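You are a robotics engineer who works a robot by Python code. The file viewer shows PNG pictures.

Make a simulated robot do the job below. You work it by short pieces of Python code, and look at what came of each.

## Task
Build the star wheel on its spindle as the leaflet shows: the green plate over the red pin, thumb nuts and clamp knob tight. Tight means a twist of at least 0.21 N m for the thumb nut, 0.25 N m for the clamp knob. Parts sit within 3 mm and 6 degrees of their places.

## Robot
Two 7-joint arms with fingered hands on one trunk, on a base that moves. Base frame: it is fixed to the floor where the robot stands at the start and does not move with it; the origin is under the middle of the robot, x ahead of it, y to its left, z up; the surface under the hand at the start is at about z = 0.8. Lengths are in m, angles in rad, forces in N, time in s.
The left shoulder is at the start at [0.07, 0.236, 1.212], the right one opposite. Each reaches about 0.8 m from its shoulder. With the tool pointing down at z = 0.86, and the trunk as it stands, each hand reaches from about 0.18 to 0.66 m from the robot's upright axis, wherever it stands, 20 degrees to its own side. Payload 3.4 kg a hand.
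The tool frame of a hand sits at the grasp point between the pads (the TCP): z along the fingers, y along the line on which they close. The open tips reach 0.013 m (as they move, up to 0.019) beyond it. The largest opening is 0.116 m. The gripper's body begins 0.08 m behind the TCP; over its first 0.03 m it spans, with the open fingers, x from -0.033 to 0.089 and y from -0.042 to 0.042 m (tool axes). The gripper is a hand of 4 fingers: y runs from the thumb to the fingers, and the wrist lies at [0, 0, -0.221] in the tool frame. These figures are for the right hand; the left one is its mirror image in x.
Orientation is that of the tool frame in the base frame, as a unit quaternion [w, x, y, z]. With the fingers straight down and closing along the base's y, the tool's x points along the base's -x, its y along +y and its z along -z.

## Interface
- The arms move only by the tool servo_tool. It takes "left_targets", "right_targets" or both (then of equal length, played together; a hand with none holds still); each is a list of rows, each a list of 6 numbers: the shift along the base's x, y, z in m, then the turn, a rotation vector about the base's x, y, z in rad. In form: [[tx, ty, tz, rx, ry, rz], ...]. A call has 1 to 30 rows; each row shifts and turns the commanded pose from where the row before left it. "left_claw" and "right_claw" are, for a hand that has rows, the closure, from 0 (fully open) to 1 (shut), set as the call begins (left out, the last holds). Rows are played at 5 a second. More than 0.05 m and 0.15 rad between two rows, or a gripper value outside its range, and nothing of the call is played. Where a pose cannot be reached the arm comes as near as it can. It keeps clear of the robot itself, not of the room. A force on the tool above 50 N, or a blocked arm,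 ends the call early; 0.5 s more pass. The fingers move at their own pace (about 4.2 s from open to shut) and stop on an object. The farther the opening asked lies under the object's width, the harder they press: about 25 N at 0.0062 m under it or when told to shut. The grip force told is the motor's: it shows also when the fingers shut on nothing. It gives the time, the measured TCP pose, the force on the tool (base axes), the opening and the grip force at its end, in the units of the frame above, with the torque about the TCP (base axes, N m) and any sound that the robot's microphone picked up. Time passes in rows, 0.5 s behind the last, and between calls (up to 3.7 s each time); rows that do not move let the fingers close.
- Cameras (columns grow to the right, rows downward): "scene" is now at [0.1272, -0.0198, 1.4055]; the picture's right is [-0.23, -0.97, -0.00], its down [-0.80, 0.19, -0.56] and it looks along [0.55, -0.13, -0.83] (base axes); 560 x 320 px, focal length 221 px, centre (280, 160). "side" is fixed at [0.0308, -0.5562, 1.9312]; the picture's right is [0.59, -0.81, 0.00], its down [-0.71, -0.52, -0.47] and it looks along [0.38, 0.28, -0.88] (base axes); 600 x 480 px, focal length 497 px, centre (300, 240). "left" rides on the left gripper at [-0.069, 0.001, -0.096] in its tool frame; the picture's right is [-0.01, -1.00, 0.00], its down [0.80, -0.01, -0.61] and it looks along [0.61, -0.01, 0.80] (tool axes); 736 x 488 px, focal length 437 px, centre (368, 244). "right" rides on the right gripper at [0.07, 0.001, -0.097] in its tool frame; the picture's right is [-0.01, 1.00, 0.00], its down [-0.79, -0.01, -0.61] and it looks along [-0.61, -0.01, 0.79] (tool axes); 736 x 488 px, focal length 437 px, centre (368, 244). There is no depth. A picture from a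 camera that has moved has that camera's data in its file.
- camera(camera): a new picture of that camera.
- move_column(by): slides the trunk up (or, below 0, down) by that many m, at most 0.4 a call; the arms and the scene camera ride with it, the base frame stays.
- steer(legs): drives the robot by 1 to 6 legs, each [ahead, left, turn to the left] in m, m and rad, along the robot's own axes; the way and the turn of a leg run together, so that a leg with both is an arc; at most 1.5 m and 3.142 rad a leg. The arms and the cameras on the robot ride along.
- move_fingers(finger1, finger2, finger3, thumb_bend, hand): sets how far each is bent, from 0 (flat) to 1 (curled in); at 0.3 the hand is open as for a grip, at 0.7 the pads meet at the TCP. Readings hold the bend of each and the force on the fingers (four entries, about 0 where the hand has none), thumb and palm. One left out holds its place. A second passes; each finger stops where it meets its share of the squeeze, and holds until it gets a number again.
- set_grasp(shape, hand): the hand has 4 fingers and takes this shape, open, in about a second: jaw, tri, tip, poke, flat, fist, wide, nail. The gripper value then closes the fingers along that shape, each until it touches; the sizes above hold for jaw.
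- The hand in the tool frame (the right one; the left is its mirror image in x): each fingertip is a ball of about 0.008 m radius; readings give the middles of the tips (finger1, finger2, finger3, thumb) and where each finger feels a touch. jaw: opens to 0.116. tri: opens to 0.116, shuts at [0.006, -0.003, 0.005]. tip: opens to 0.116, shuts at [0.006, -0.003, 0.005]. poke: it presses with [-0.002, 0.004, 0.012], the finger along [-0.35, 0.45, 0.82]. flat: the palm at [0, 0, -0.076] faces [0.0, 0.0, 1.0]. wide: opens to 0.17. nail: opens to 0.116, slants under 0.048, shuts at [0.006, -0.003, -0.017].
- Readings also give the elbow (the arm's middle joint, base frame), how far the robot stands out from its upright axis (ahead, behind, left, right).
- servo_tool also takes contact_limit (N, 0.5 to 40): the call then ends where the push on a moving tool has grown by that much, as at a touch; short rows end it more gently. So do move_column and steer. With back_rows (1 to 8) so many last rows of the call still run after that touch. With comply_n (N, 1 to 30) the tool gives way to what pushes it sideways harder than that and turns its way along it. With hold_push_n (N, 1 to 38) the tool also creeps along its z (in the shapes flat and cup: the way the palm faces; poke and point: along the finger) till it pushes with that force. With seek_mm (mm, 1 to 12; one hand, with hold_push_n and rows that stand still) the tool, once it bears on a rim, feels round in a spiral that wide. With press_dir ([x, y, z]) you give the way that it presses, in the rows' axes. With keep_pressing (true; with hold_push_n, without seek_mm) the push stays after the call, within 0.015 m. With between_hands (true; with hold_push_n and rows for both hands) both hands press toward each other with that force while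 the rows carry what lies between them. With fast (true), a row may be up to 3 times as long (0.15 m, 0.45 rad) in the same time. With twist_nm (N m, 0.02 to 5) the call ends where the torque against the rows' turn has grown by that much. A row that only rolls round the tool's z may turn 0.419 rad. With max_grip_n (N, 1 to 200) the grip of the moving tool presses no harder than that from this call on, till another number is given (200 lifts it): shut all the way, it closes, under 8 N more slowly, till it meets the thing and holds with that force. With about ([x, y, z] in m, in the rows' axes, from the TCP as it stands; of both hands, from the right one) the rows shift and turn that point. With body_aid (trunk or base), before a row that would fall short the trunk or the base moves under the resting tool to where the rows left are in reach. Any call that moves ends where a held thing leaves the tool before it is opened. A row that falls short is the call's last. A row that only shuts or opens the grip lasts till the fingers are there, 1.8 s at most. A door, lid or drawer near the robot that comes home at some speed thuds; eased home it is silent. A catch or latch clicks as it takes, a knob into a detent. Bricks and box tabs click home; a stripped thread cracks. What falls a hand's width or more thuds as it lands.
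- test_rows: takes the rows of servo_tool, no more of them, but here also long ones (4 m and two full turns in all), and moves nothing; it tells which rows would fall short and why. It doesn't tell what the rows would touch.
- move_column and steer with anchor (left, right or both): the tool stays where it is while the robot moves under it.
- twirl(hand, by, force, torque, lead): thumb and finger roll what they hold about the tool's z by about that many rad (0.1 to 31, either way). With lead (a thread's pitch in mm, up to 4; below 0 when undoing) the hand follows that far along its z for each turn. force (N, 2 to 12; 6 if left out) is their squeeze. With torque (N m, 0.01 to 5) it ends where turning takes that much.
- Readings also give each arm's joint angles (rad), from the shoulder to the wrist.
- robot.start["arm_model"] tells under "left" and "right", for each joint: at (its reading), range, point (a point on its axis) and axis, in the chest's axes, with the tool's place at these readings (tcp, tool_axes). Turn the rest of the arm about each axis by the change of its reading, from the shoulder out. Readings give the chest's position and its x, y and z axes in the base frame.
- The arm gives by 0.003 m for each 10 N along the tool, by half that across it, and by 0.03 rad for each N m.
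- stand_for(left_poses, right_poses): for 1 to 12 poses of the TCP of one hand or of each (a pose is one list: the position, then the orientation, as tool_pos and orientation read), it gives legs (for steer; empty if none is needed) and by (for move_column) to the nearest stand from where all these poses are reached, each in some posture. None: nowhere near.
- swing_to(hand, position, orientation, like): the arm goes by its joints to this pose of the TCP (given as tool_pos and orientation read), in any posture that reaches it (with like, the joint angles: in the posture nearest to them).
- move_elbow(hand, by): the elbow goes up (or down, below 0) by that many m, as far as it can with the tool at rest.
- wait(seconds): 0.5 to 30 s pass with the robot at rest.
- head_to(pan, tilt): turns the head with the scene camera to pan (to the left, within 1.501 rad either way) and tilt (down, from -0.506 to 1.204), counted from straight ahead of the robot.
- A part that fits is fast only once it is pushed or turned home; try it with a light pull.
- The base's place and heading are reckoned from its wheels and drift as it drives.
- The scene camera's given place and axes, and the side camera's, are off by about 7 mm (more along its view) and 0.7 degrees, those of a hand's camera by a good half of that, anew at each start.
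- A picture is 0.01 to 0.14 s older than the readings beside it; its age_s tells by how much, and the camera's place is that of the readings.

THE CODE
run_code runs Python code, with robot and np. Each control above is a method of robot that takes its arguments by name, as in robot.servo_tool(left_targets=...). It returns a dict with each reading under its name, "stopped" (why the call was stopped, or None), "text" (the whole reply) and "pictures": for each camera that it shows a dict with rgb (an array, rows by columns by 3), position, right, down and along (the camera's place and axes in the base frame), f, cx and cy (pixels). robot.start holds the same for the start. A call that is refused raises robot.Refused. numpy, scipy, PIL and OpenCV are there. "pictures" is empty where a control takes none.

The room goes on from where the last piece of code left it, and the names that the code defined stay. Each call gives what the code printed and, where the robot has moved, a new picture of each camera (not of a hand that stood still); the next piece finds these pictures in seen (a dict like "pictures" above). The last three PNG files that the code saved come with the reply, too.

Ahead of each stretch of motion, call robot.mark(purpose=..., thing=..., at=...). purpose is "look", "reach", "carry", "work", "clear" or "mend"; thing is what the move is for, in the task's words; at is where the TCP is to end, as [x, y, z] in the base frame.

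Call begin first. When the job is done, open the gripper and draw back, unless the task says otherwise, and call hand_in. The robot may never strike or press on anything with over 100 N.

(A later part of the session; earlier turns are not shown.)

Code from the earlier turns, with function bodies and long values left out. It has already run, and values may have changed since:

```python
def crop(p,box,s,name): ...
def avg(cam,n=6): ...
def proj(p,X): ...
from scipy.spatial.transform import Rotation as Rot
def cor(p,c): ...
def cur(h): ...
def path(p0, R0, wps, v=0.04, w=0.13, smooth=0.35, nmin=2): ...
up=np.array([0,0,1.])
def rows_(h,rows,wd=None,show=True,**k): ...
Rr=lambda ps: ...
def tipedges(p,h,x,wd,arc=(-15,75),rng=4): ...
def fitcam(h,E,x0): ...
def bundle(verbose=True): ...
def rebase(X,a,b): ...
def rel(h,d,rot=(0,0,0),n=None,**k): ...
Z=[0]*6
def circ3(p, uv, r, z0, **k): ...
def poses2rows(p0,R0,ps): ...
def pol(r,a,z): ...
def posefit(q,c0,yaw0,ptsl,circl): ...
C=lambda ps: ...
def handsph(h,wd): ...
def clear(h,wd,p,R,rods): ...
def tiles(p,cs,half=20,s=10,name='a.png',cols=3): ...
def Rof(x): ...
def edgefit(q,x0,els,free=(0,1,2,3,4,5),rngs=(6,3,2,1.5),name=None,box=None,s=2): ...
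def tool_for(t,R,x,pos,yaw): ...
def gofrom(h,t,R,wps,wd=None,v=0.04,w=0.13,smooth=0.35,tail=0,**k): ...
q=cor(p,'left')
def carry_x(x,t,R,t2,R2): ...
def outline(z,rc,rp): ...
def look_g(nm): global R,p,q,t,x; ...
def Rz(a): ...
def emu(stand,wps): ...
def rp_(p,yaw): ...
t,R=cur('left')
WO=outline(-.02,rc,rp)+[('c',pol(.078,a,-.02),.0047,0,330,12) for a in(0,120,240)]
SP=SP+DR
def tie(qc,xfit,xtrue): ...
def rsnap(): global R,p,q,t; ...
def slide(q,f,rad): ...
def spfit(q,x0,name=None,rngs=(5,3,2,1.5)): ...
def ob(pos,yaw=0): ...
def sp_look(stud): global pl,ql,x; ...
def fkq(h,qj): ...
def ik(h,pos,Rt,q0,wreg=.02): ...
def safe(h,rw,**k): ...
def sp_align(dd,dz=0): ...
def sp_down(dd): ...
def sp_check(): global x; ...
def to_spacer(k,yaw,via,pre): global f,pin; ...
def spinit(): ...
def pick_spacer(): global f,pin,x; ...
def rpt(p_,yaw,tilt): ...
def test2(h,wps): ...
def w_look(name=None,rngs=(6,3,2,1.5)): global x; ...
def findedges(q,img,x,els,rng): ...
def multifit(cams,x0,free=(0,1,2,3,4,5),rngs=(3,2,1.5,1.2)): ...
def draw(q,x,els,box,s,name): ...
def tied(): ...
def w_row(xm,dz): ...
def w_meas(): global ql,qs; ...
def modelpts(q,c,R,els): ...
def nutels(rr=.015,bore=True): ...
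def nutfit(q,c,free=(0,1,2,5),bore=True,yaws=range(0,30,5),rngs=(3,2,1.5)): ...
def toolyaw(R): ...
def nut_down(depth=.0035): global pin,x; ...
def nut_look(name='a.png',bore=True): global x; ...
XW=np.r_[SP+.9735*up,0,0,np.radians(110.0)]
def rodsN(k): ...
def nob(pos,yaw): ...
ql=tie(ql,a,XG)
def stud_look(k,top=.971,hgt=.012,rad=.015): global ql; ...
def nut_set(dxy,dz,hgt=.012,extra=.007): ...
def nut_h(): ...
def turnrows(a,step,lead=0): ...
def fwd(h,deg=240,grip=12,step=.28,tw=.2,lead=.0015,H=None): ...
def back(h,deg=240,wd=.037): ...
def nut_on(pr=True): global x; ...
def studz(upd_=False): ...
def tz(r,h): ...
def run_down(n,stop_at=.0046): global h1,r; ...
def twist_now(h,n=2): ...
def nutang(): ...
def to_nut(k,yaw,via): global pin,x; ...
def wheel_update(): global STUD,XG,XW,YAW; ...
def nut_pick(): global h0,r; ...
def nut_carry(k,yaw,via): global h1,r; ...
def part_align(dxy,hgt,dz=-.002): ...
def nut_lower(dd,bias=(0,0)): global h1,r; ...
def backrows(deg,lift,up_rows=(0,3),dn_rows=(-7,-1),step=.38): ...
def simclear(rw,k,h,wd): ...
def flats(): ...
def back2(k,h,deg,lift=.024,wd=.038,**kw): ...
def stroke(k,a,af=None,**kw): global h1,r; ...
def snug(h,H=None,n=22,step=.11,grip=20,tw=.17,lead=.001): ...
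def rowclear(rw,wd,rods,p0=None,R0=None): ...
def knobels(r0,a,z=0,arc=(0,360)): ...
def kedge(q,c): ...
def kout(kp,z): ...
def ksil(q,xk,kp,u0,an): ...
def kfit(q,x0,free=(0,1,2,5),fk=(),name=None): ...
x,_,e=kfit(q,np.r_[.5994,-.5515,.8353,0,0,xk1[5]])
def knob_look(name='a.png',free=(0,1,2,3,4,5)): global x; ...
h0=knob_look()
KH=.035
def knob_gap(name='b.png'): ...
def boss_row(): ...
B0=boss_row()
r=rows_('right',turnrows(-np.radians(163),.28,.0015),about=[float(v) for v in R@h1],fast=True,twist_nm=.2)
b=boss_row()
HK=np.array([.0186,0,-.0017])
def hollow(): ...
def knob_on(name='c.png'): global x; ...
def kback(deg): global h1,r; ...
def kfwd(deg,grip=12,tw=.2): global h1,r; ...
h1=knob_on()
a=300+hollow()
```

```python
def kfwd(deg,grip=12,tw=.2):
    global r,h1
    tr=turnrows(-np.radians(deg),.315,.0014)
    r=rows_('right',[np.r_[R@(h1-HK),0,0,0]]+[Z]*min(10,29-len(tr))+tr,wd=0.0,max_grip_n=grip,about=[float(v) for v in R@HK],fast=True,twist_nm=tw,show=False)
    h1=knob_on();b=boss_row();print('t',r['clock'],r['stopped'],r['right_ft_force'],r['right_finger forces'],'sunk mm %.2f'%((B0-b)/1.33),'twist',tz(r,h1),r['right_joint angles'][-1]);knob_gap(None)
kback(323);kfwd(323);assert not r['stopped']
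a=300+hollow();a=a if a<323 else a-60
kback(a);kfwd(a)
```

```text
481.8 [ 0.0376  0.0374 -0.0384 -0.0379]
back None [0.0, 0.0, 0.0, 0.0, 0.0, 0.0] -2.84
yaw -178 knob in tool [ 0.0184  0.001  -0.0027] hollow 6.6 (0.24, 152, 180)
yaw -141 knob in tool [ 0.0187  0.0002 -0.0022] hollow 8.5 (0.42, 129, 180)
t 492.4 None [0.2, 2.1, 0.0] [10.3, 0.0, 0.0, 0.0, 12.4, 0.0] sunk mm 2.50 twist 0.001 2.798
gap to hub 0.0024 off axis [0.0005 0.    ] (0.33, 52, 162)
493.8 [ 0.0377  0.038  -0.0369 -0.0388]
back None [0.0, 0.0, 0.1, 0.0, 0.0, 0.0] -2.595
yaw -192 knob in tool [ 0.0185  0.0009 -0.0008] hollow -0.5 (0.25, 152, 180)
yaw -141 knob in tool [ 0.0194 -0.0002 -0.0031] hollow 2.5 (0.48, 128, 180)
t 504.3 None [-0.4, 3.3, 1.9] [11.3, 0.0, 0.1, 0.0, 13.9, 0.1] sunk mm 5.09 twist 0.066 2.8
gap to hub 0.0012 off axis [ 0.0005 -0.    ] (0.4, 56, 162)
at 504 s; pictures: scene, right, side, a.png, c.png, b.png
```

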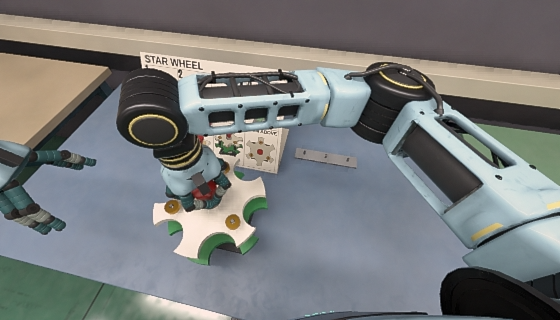

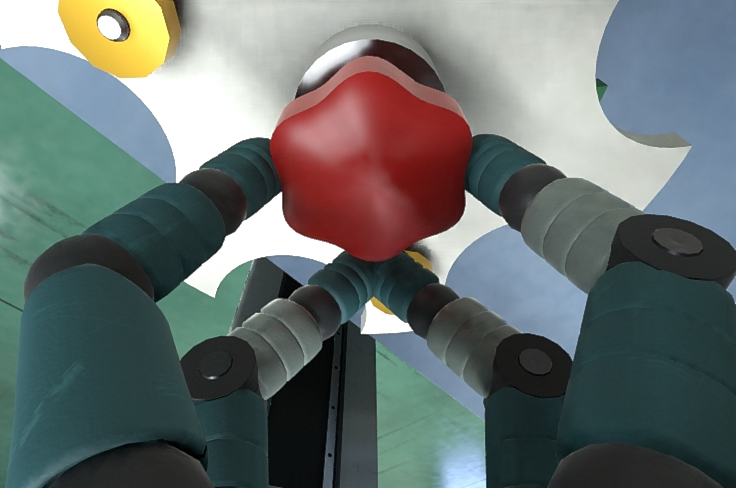

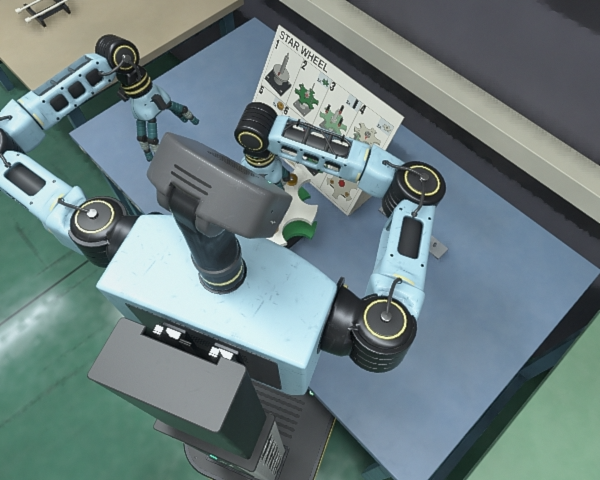

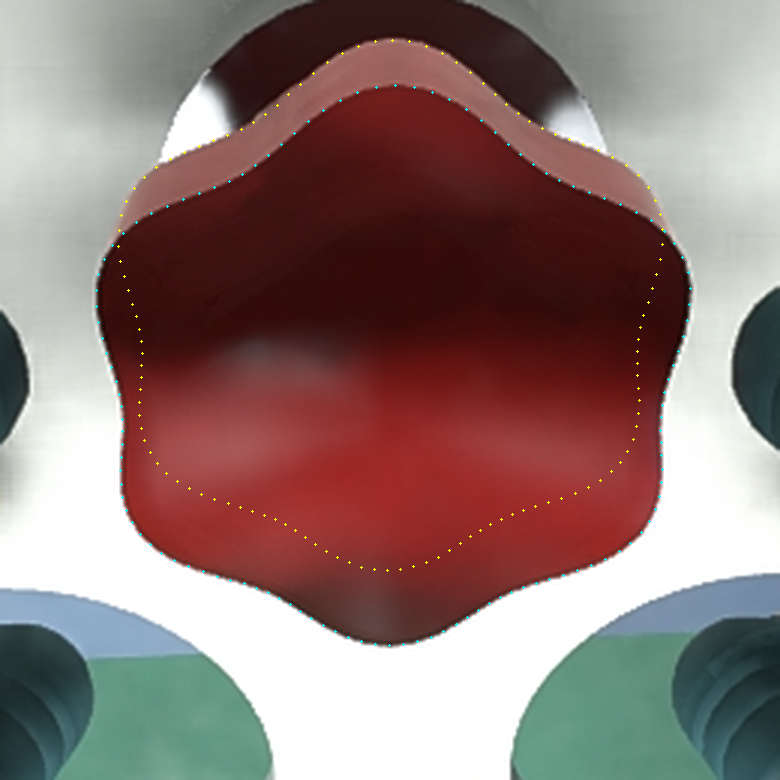

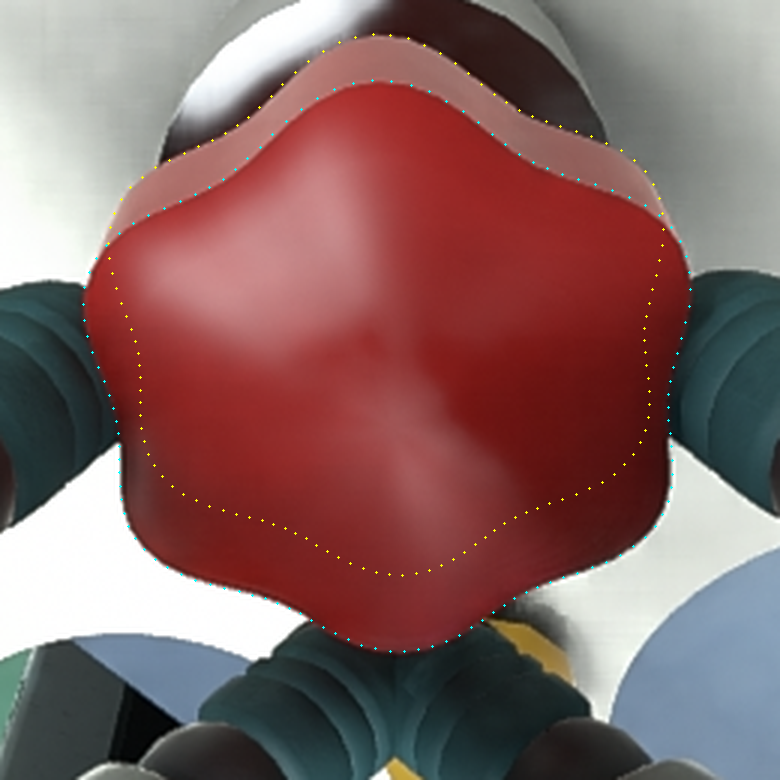

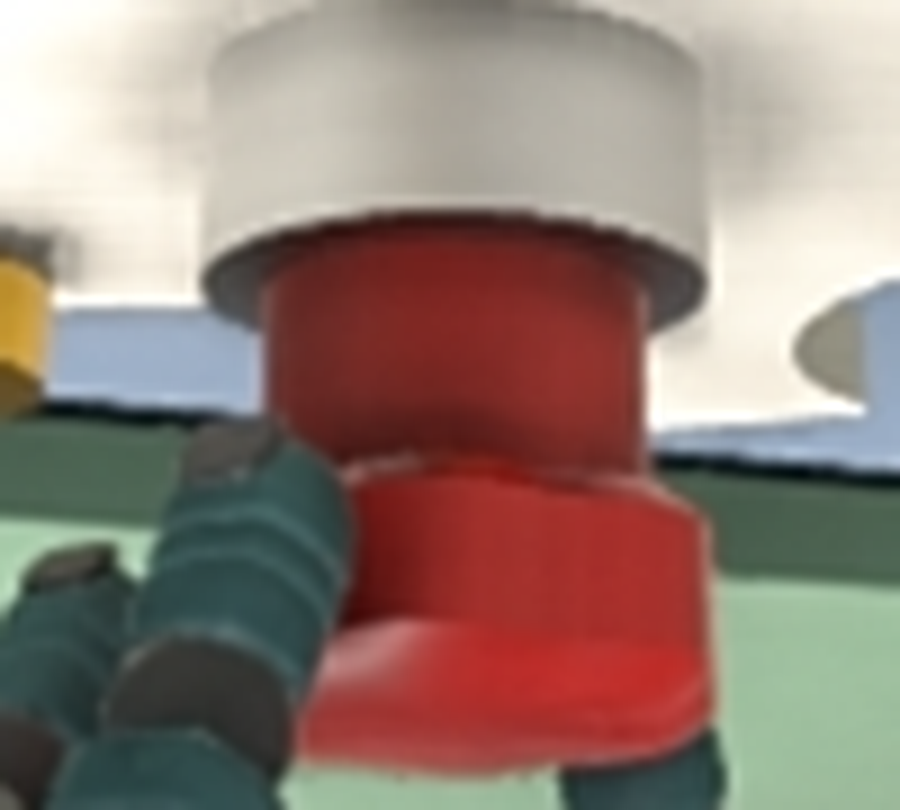

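```python
kback(300+hollow())
r=rows_('right',[np.r_[R@(h1-HK),0,0,0]]+[Z]*8,wd=0.0,max_grip_n=20,show=False)
h1=knob_on()
r=rows_('right',[[0,0,-.000017,0,0,-.07]]+[[0,0,-.000035,0,0,-.145]]*29,about=[float(v) for v in R@h1],twist_nm=.17)
h1=knob_on();b=boss_row();print('sunk mm %.2f'%((B0-b)/1.33),'twist',tz(r,h1));knob_gap(None)
```

```text
506.0 [ 0.039   0.0369 -0.0367 -0.0382]
back None [0.1, 0.0, 0.0, 0.0, 0.0, 0.0] -2.491
yaw -198 knob in tool [ 0.0186  0.0001 -0.0019] hollow -0.5 (0.2, 151, 180)
yaw -198 knob in tool [ 0.0191  0.     -0.0029] hollow -0.9 (0.41, 138, 180)
t 520.4 stopped None
   tool_pos [0.4827, -0.1442, 1.0071]
   orientation [0.001, 0.665, 0.747, -0.004]
   ft_force [-3.4, 1.8, -0.4]
   ft_torque [-0.02, -0.02, 0.08]
   gripper_width 0.0277
   grasp_force 20.1
   finger forces [18.4, 0.0, 0.0, 0.0, 20.9, 0.0]
   joint angles [1.482, 0.07, -1.429, 1.676, 1.499, -1.719, 1.74]
   {'right_touch': [[0.0188, 0.0236, 0.0048], None, None, [0.019, -0.0242, 0.0034]], "right joints allow a turn about the tool's z of": [1.222, -4.712]}
yaw -83 knob in tool [ 0.0195 -0.0004 -0.003 ] hollow -0.3 (0.32, 151, 180)
sunk mm 5.68 twist 0.019
gap to hub 0.0004 off axis [0.0002 0.0002] (0.21, 60, 162)
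at 525 s; pictures: scene, right, side, a.png, c.png, b.png
```

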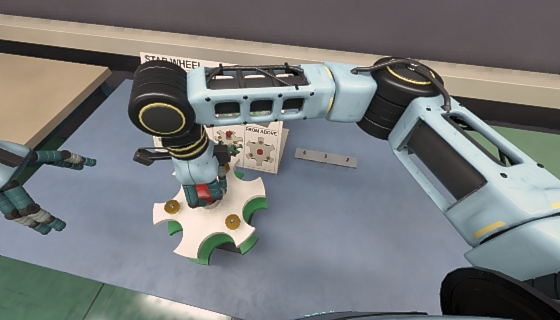

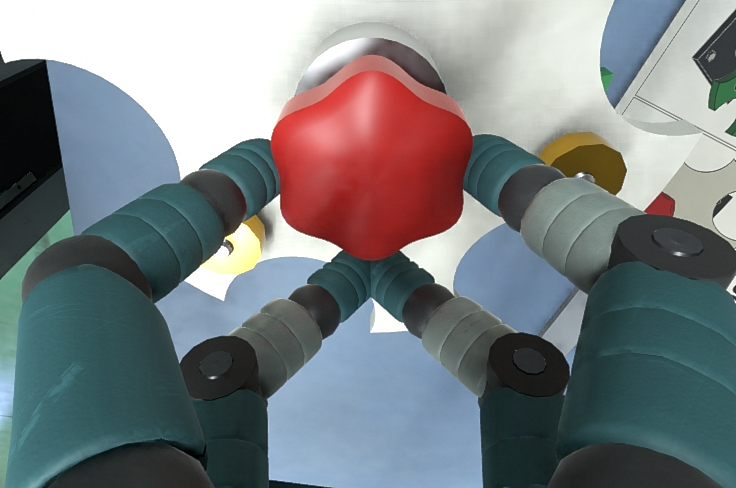

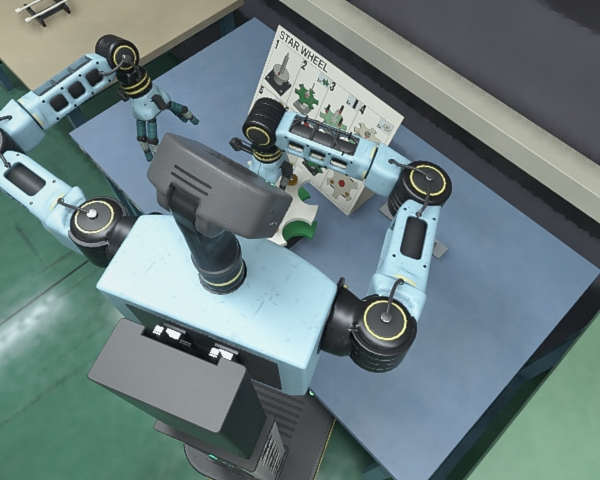

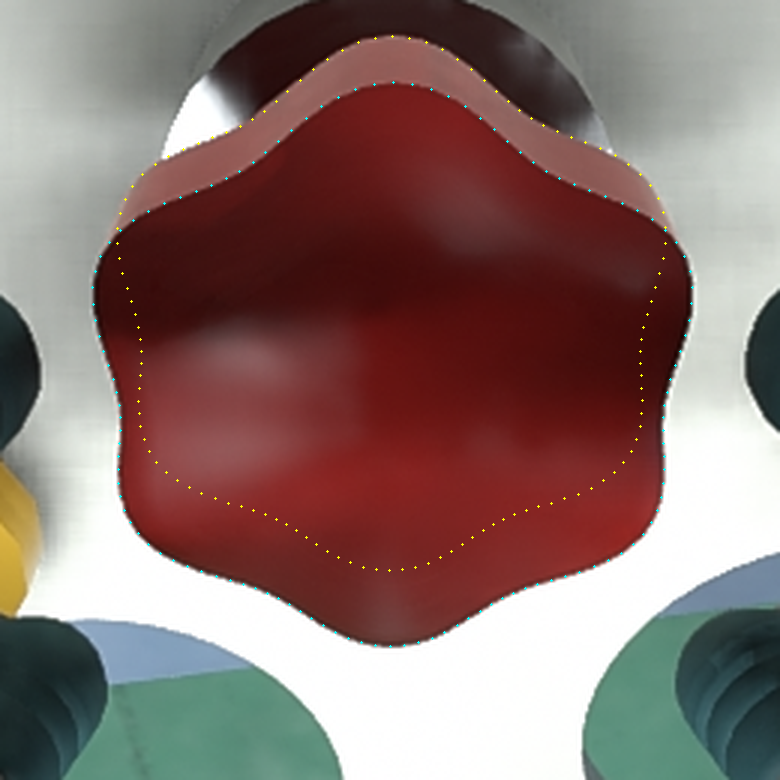

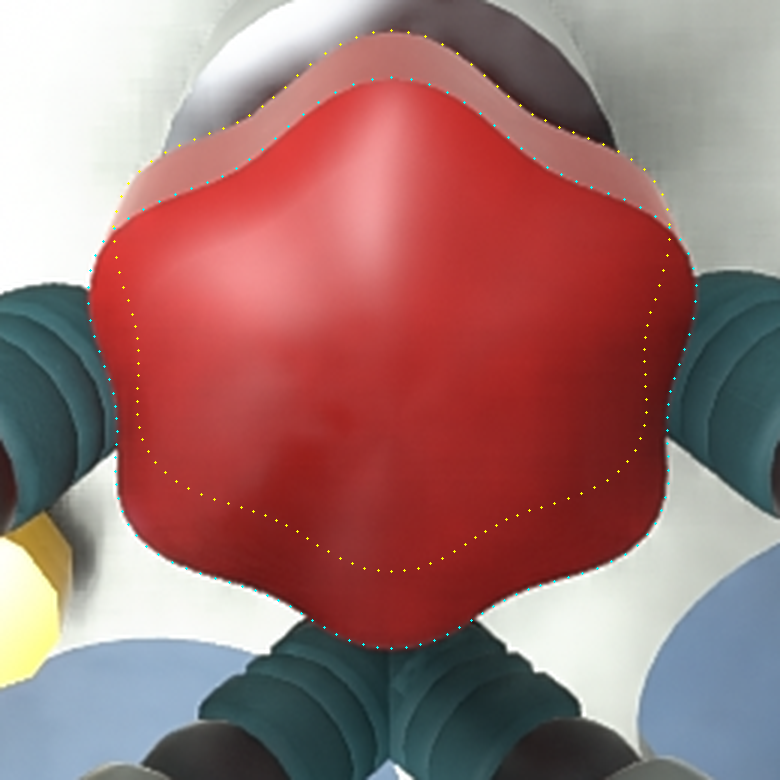

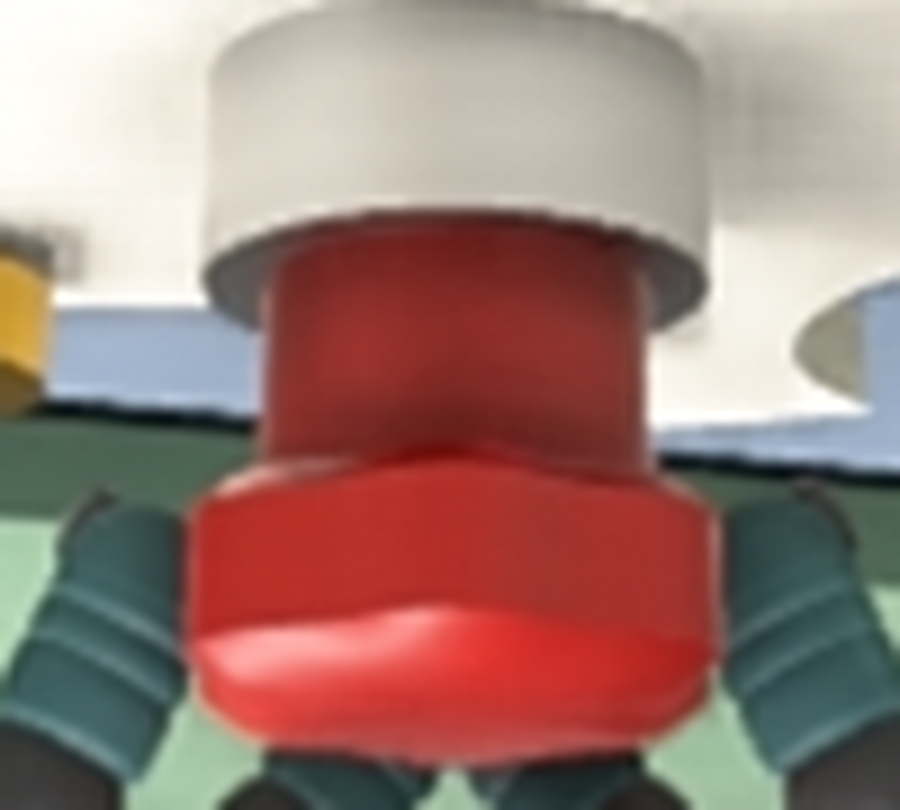

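```python
r=rows_('right',[[-.00008,.00004,-.00002,0,0,-.11]]*10,about=[float(v) for v in R@h1],twist_nm=.2)
h1=knob_on();b=boss_row();print('sunk mm %.2f'%((B0-b)/1.33),'twist',tz(r,h1));knob_gap(None)
```

```text
t 533.0 stopped stopped in row 10 (right hand): the torque grew by the amount asked; the commanded pose is now the measured one
   tool_pos [0.465, -0.1358, 1.0069]
   orientation [0.0, 0.955, 0.297, -0.005]
   ft_force [1.2, -0.6, 0.6]
   ft_torque [0.0, -0.01, 0.21]
   gripper_width 0.0274
   grasp_force 19.9
   finger forces [20.0, 0.0, 0.0, 0.0, 19.1, 0.0]
   joint angles [1.457, 0.024, -1.412, 1.684, 1.482, -1.737, 2.873]
   {'right_touch': [[0.0191, 0.024, 0.0046], None, None, [0.0186, -0.0239, 0.0038]], "right joints allow a turn about the tool's z of": [0.175, -5.76], 'stopped in row 10 (right hand)': 'the torque grew by the amount asked; the commanded pose is now the measured one'}
yaw -145 knob in tool [ 0.0195 -0.0002 -0.0029] hollow 3.5 (0.55, 119, 180)
sunk mm 6.22 twist 0.233
gap to hub -0.0001 off axis [0.0007 0.0004] (0.4, 54, 162)
at 533 s; pictures: scene, right, side, c.png, b.png
```

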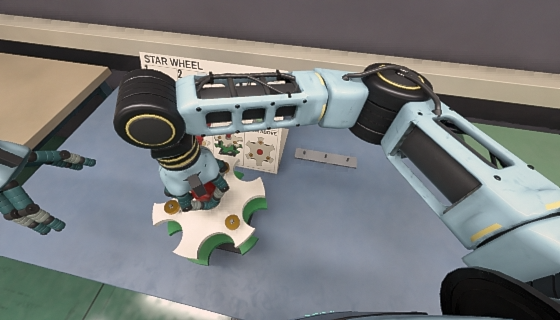

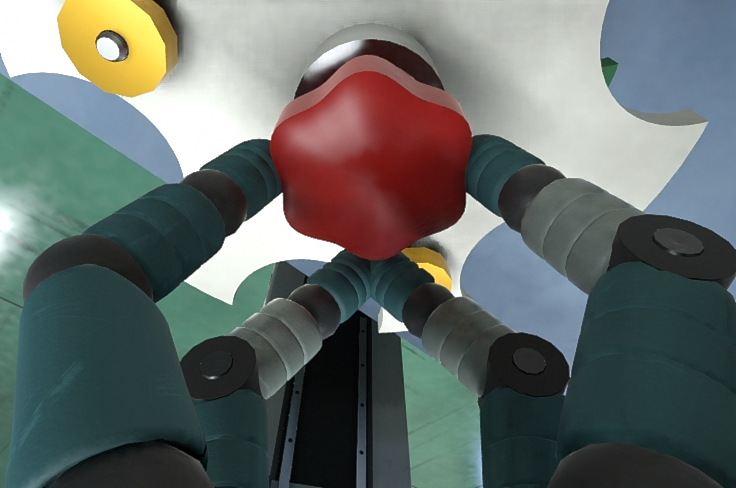

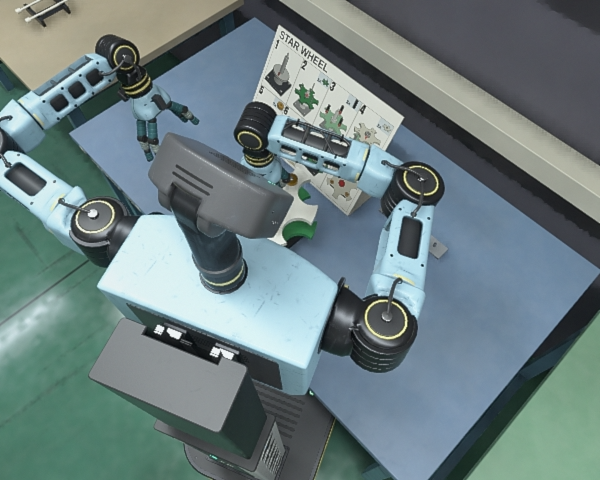

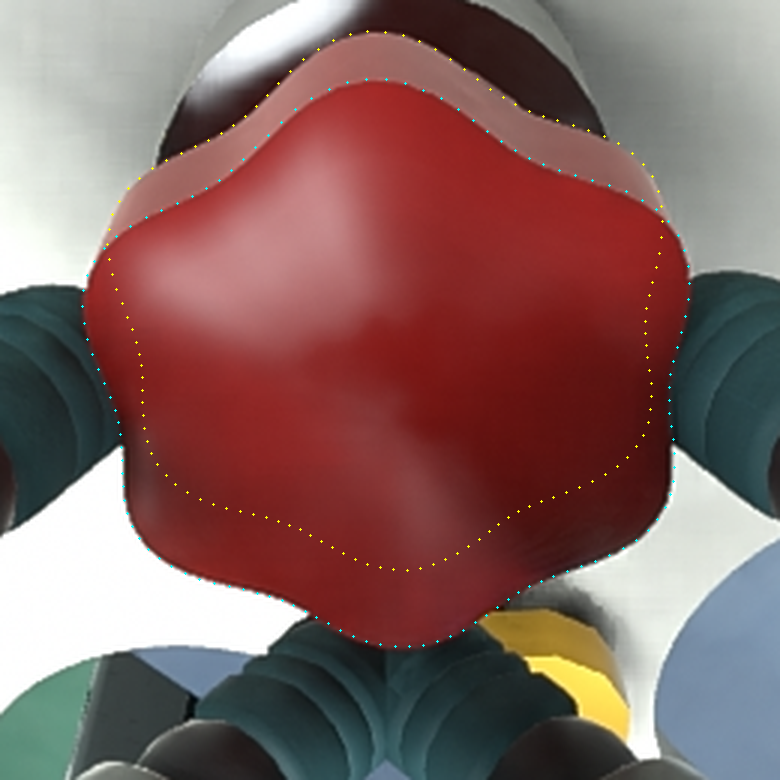

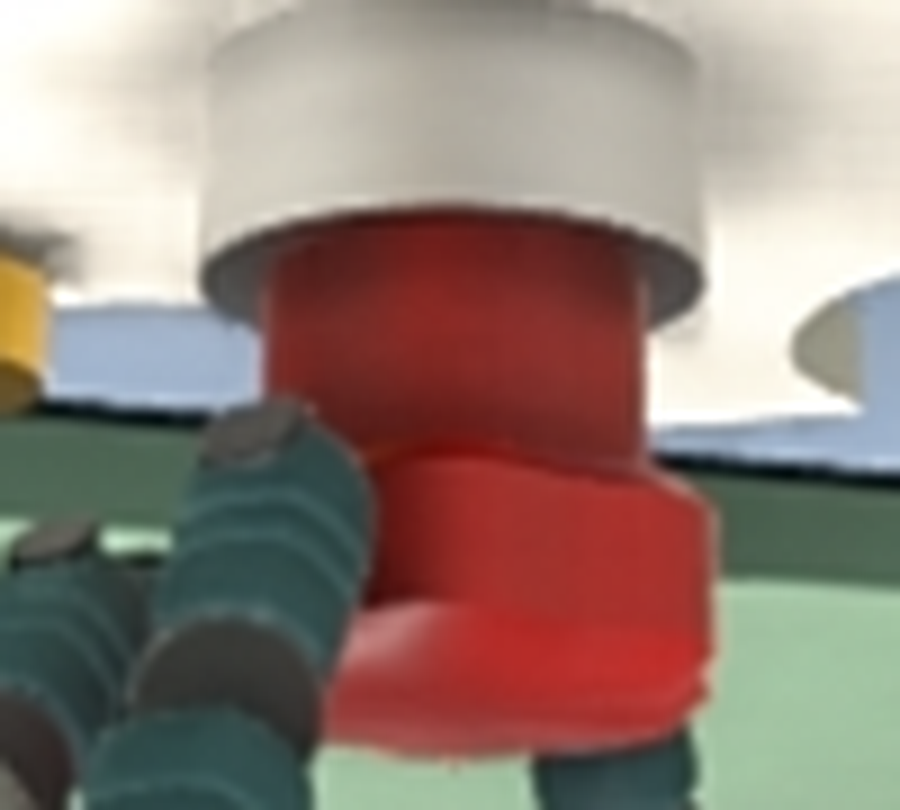

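```python
c=t+R@h1;y=toolyaw(R);pc,Rc=cur('right')
for dy in(10,14,18,22):
    Rn=Rot.from_euler('z',-dy,degrees=True).as_matrix();print(dy,test2('right',[(pc+Rc@h1-Rn@Rc@h1,Rn@Rc)]))
print(robot.start['arm_model']['right'] if False else [ (k,v) for k,v in robot.start['arm_model']['right'].items() if k not in('tcp','tool_axes')][-1])
```

```text
10 every row is in reach
14 every row is in reach
18 every row is in reach
22 every row is in reach
('slides', [False, False, False, False, False, False, False])
at 533 s; pictures: scene, side
```

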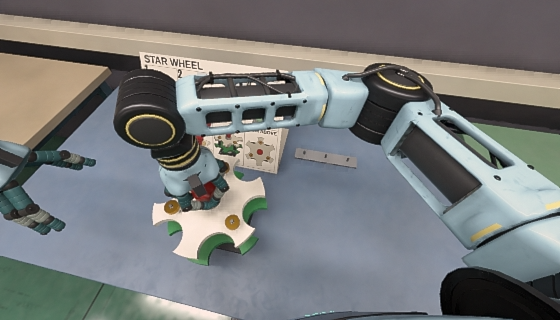

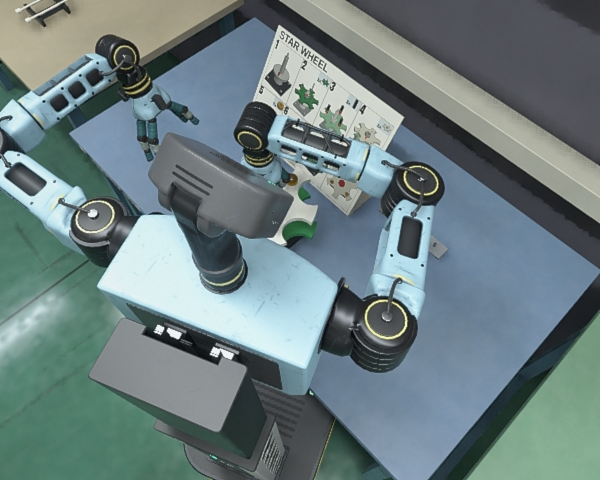

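```python
am=robot.start['arm_model']['right'];print(am['range'] if 'range' in am else am)
for dy in(8,14,20):
    Rn=Rot.from_euler('z',-dy,degrees=True).as_matrix();d=np.r_[Rc@h1-Rn@Rc@h1,0,0,-np.radians(dy)]
    print(dy,robot.test_rows(right_targets=[[float(v) for v in d/4]]*4)['text'])
print(r['right_elbow'])
```

```text
[[-1.15192, 2.96706], [-0.40143, 2.56563], [-2.56563, 2.56563], [0.03491, 2.51327], [-2.86234, 2.86234], [-2.00713, 2.00713], [-3.00197, 3.00197]]
8 every row is in reach
right fingertips at the last pose, as now bent (base frame): [[0.491, -0.151, 1.001], [0.447, -0.147, 1.002], [0.442, -0.138, 1.002], [0.465, -0.101, 1.002]]
14 every row is in reach
right fingertips at the last pose, as now bent (base frame): [[0.489, -0.153, 1.001], [0.445, -0.143, 1.002], [0.441, -0.134, 1.002], [0.468, -0.1, 1.002]]
20 every row is in reach
right fingertips at the last pose, as now bent (base frame): [[0.486, -0.153, 1.001], [0.443, -0.14, 1.002], [0.441, -0.13, 1.002], [0.471, -0.098, 1.002]]
[0.5324, -0.4335, 1.1819]
at 533 s; pictures: scene, side
```

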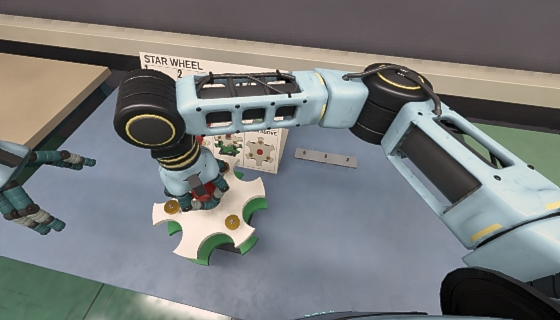

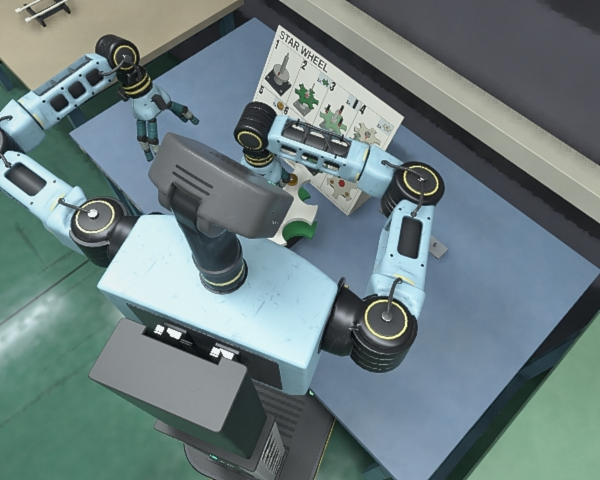

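```python
y0=np.degrees(x[5])
kback(60+hollow())
r=rows_('right',[np.r_[R@(h1-HK),0,0,0]]+[Z]*9,wd=0.0,max_grip_n=25,show=False)
h1=knob_on();print(r['right_finger forces'],tz(r,h1))
r=rows_('right',[[0,0,0,0,0,-.035]]*16,about=[float(v) for v in R@h1],twist_nm=.40)
h1=knob_on();b=boss_row();print('sunk mm %.2f'%((B0-b)/1.33),'twist',tz(r,h1),'knob turned',(np.degrees(x[5])-y0+45)%60-45);knob_gap(None)
print(twist_now(h1,2),[ (k,v) for k,v in r.items() if 'sound' in k or 'hear' in k])
```

```text
534.2 [ 0.0392  0.0375 -0.0367 -0.0384]
back None [0.0, 0.0, 0.0, 0.0, 0.0, 0.0] 1.723
yaw -82 knob in tool [ 0.0207 -0.0001 -0.0031] hollow 0.1 (0.16, 154, 180)
yaw -82 knob in tool [ 0.0186  0.0002 -0.0017] hollow 0.2 (0.38, 149, 180)
[7.4, 0.0, 0.1, 0.0, 6.7, 0.0] 0.029
t 540.2 stopped stopped in row 5 (right hand): the torque grew by the amount asked; the commanded pose is now the measured one
   tool_pos [0.4799, -0.1441, 1.0065]
   orientation [0.003, 0.696, 0.718, -0.003]
   ft_force [0.6, -1.0, 0.2]
   ft_torque [-0.03, -0.06, 0.2]
   gripper_width 0.0272
   grasp_force 25.0
   finger forces [25.2, 0.0, 0.0, 0.1, 25.3, 0.1]
   joint angles [1.484, 0.058, -1.428, 1.676, 1.499, -1.724, 1.836]
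   {'right_touch': [[0.0183, 0.0234, 0.0055], None, None, [0.0182, -0.0224, 0.0034]], "right joints allow a turn about the tool's z of": [1.222, -4.712], 'stopped in row 5 (right hand)': 'the torque grew by the amount asked; the commanded pose is now the measured one'}
yaw -88 knob in tool [ 0.0181  0.0004 -0.0022] hollow 2.2 (0.34, 149, 180)
sunk mm 5.83 twist 0.211 knob turned -3.9009272103913446
gap to hub 0.0 off axis [0.0005 0.0003] (0.4, 55, 162)
[np.float64(0.266), np.float64(0.288)] []
at 541 s; pictures: scene, right, side, a.png, c.png, b.png
```

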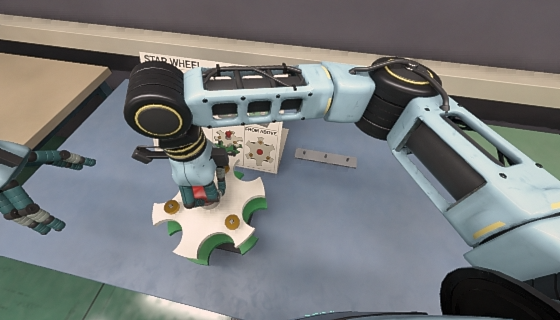

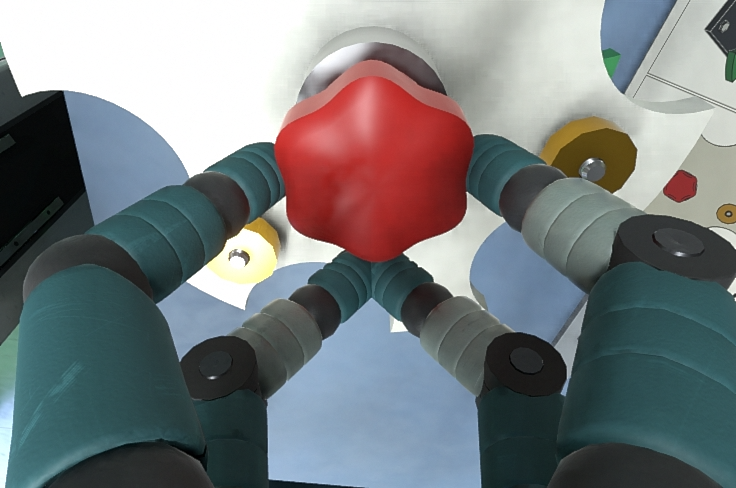

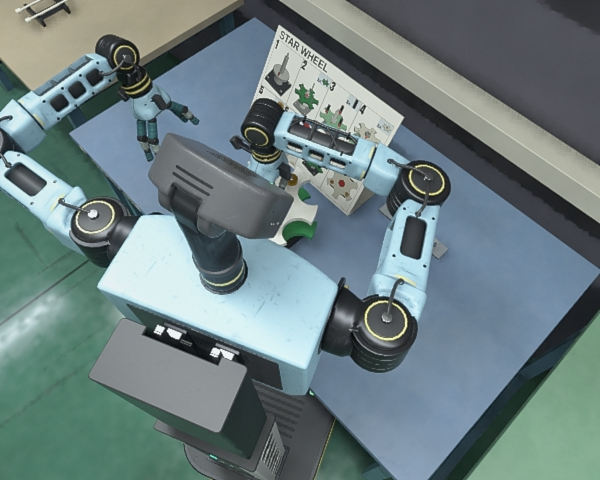

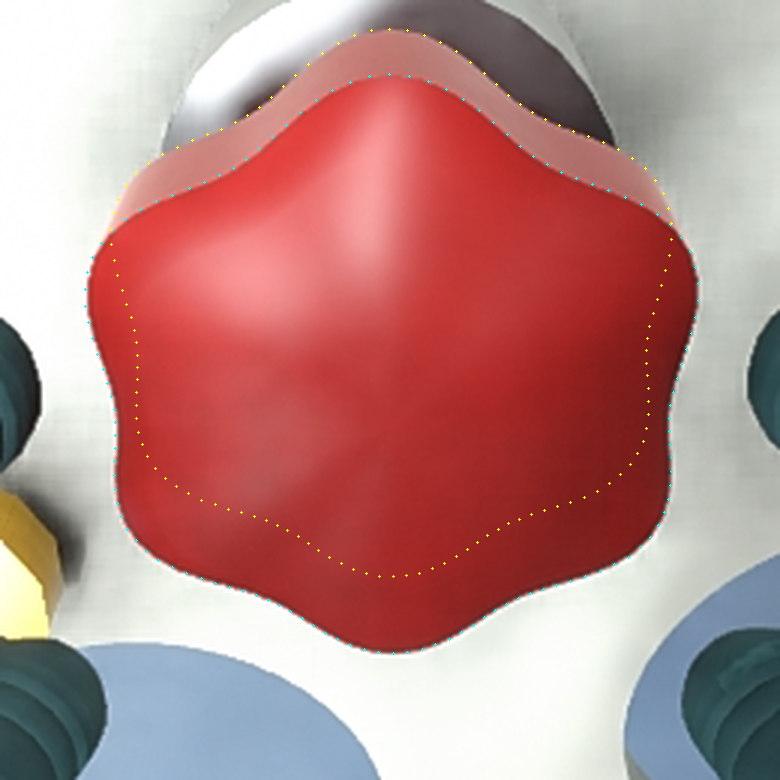

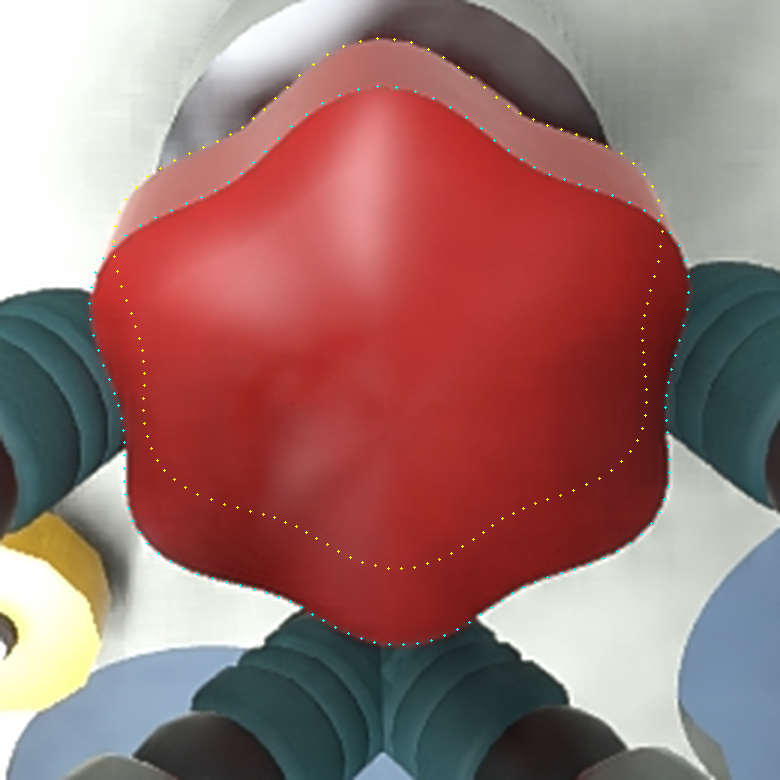

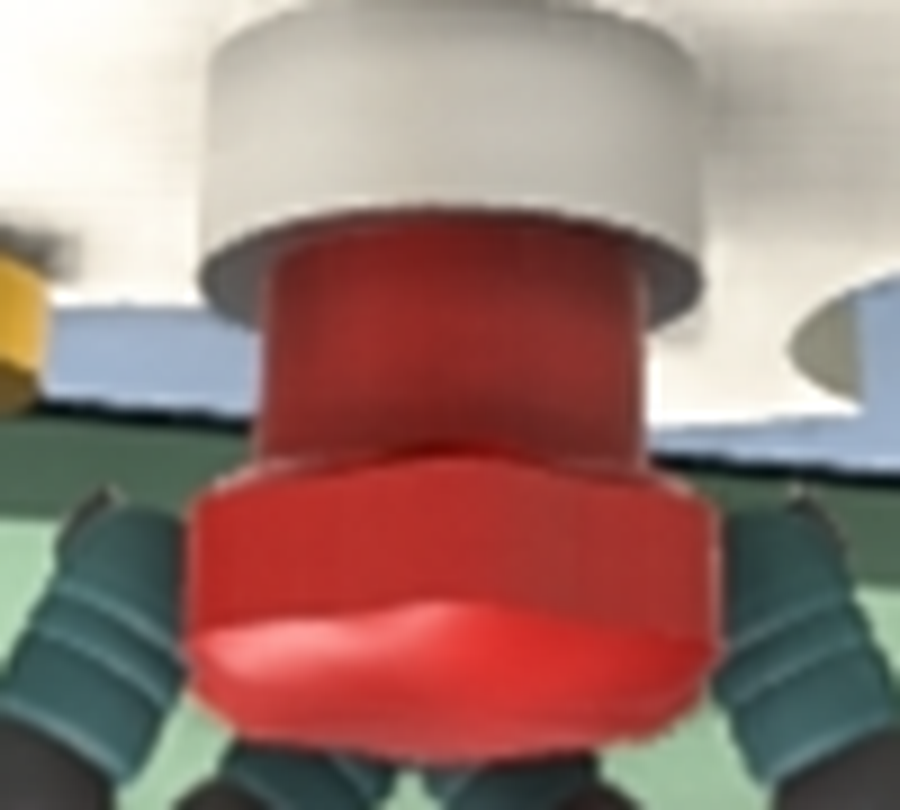

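```python
y0=np.degrees(x[5])
r=rows_('right',[[0,0,0,0,0,-.018]]*4,about=[float(v) for v in R@h1],twist_nm=.3)
h1=knob_on();print('twist',tz(r,h1),'knob turned',(np.degrees(x[5])-y0+45)%60-45);knob_gap(None)
print(twist_now(h1,2),r['text'][-200:])
```

```text
t 542.8 stopped None
   tool_pos [0.478, -0.1437, 1.0068]
   orientation [0.002, 0.717, 0.697, -0.002]
   ft_force [-1.0, 1.7, -0.2]
   ft_torque [0.03, -0.02, 0.48]
   gripper_width 0.0271
   grasp_force 24.6
   finger forces [25.6, 0.0, 0.0, 0.1, 26.1, 0.0]
   joint angles [1.48, 0.063, -1.424, 1.686, 1.496, -1.724, 1.902]
   {'right_touch': [[0.0184, 0.0235, 0.0047], None, None, [0.0178, -0.0234, 0.0041]], "right joints allow a turn about the tool's z of": [1.047, -4.887]}
yaw -92 knob in tool [ 0.0183  0.0003 -0.0023] hollow 3.1 (0.31, 149, 180)
twist 0.46 knob turned -2.7254456380285603
gap to hub -0.0005 off axis [ 0.0008 -0.    ] (0.48, 59, 162)
[np.float64(0.469), np.float64(0.443)] nds out: [0.489, 0.263, 0.568, 0.293]
chest position: [0.1483, -0.3099, 1.2062]
chest axes: [[0.966, 0.2584, -0.0025], [-0.2584, 0.966, -0.0022], [0.0019, 0.0028, 1.0]]
head pan, tilt: [-0.232, 0.969]
at 544 s; pictures: scene, right, side, c.png
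```

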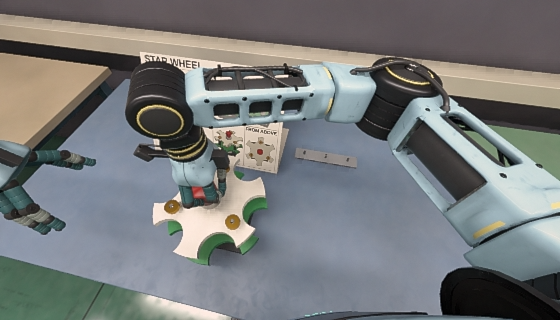

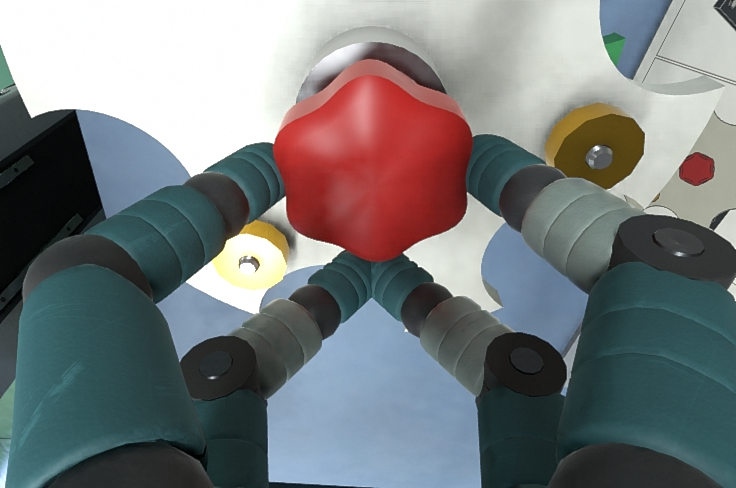

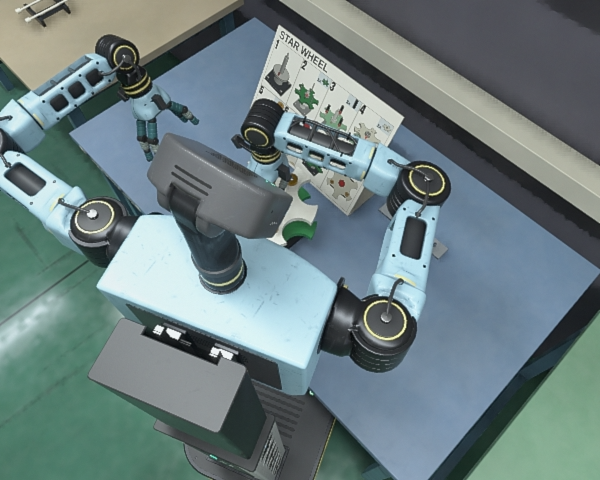

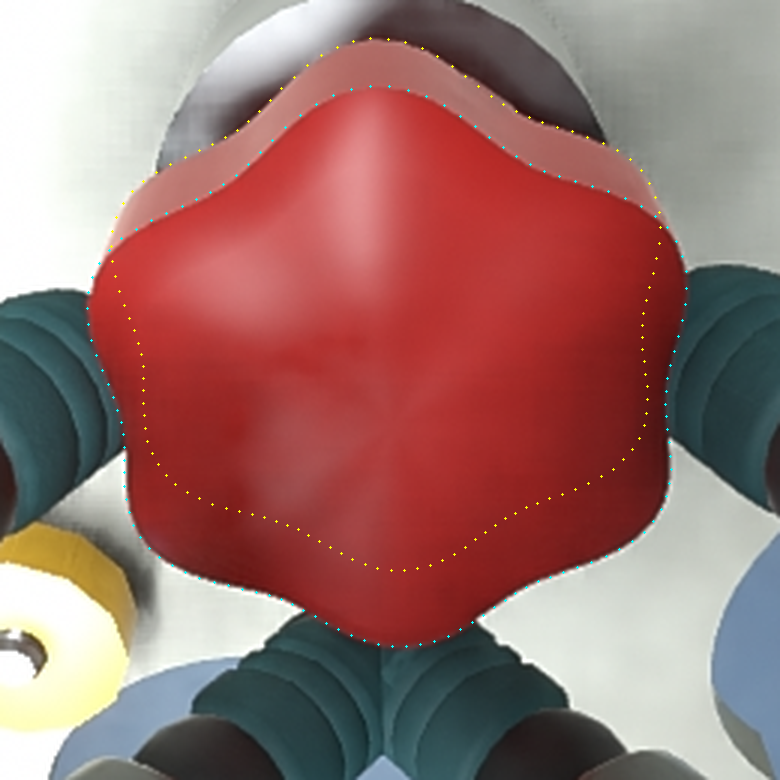

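```python
end=np.array([.45,-.38,1.09])
robot.mark(purpose='clear',thing='clamp knob',at=[float(v) for v in end])
y0=np.degrees(x[5])
r=rows_('right',[Z],wd=.07,show=False);h1=knob_on(None);print('knob turned on release',(np.degrees(x[5])-y0+30)%60-30,r['right_finger forces'])
r=safe('right',path(t,R,[(t+.07*up,R),(end,R)],v=.04,w=.14,smooth=.3),wd=.116)
pl=avg('left',6);crop(pl,(190,150,540,488),3,'a.png')
ps=avg('scene',8);crop(ps,(130,45,310,275),4.5,'b.png')
qlf=cor(pl,'left');aw,e=edgefit(qlf,XW,WO,free=(0,1,2,5),rngs=(5,2,1.5));print('white',aw[:3],np.degrees(aw[5]),e)
```

```text
yaw -93 knob in tool [ 0.0188 -0.0001 -0.0026] hollow 4.3 (0.17, 152, 180)
knob turned on release 0.3833973395670256 [0.1, 0.1, 0.0, 0.0, 0.0, 0.1]
t 547.8 stopped None
   tool_pos [0.4495, -0.3811, 1.0889]
   orientation [0.002, 0.722, 0.692, -0.002]
   ft_force [0.3, 0.5, 0.6]
   ft_torque [0.0, -0.03, -0.02]
   gripper_width 0.1149
   grasp_force 0.1
   finger forces [0.0, 0.0, 0.0, 0.0, 0.0, 0.0]
   joint angles [1.707, 0.932, -1.246, 2.471, 1.967, -1.772, 1.899]
   {"right joints allow a turn about the tool's z of": [1.222, -4.887]}
white [ 0.4821 -0.1225  0.9759] 108.28060022711558 (0.19, 124, 162)
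at 548 s; pictures: scene, right, side, a.png, b.png
```

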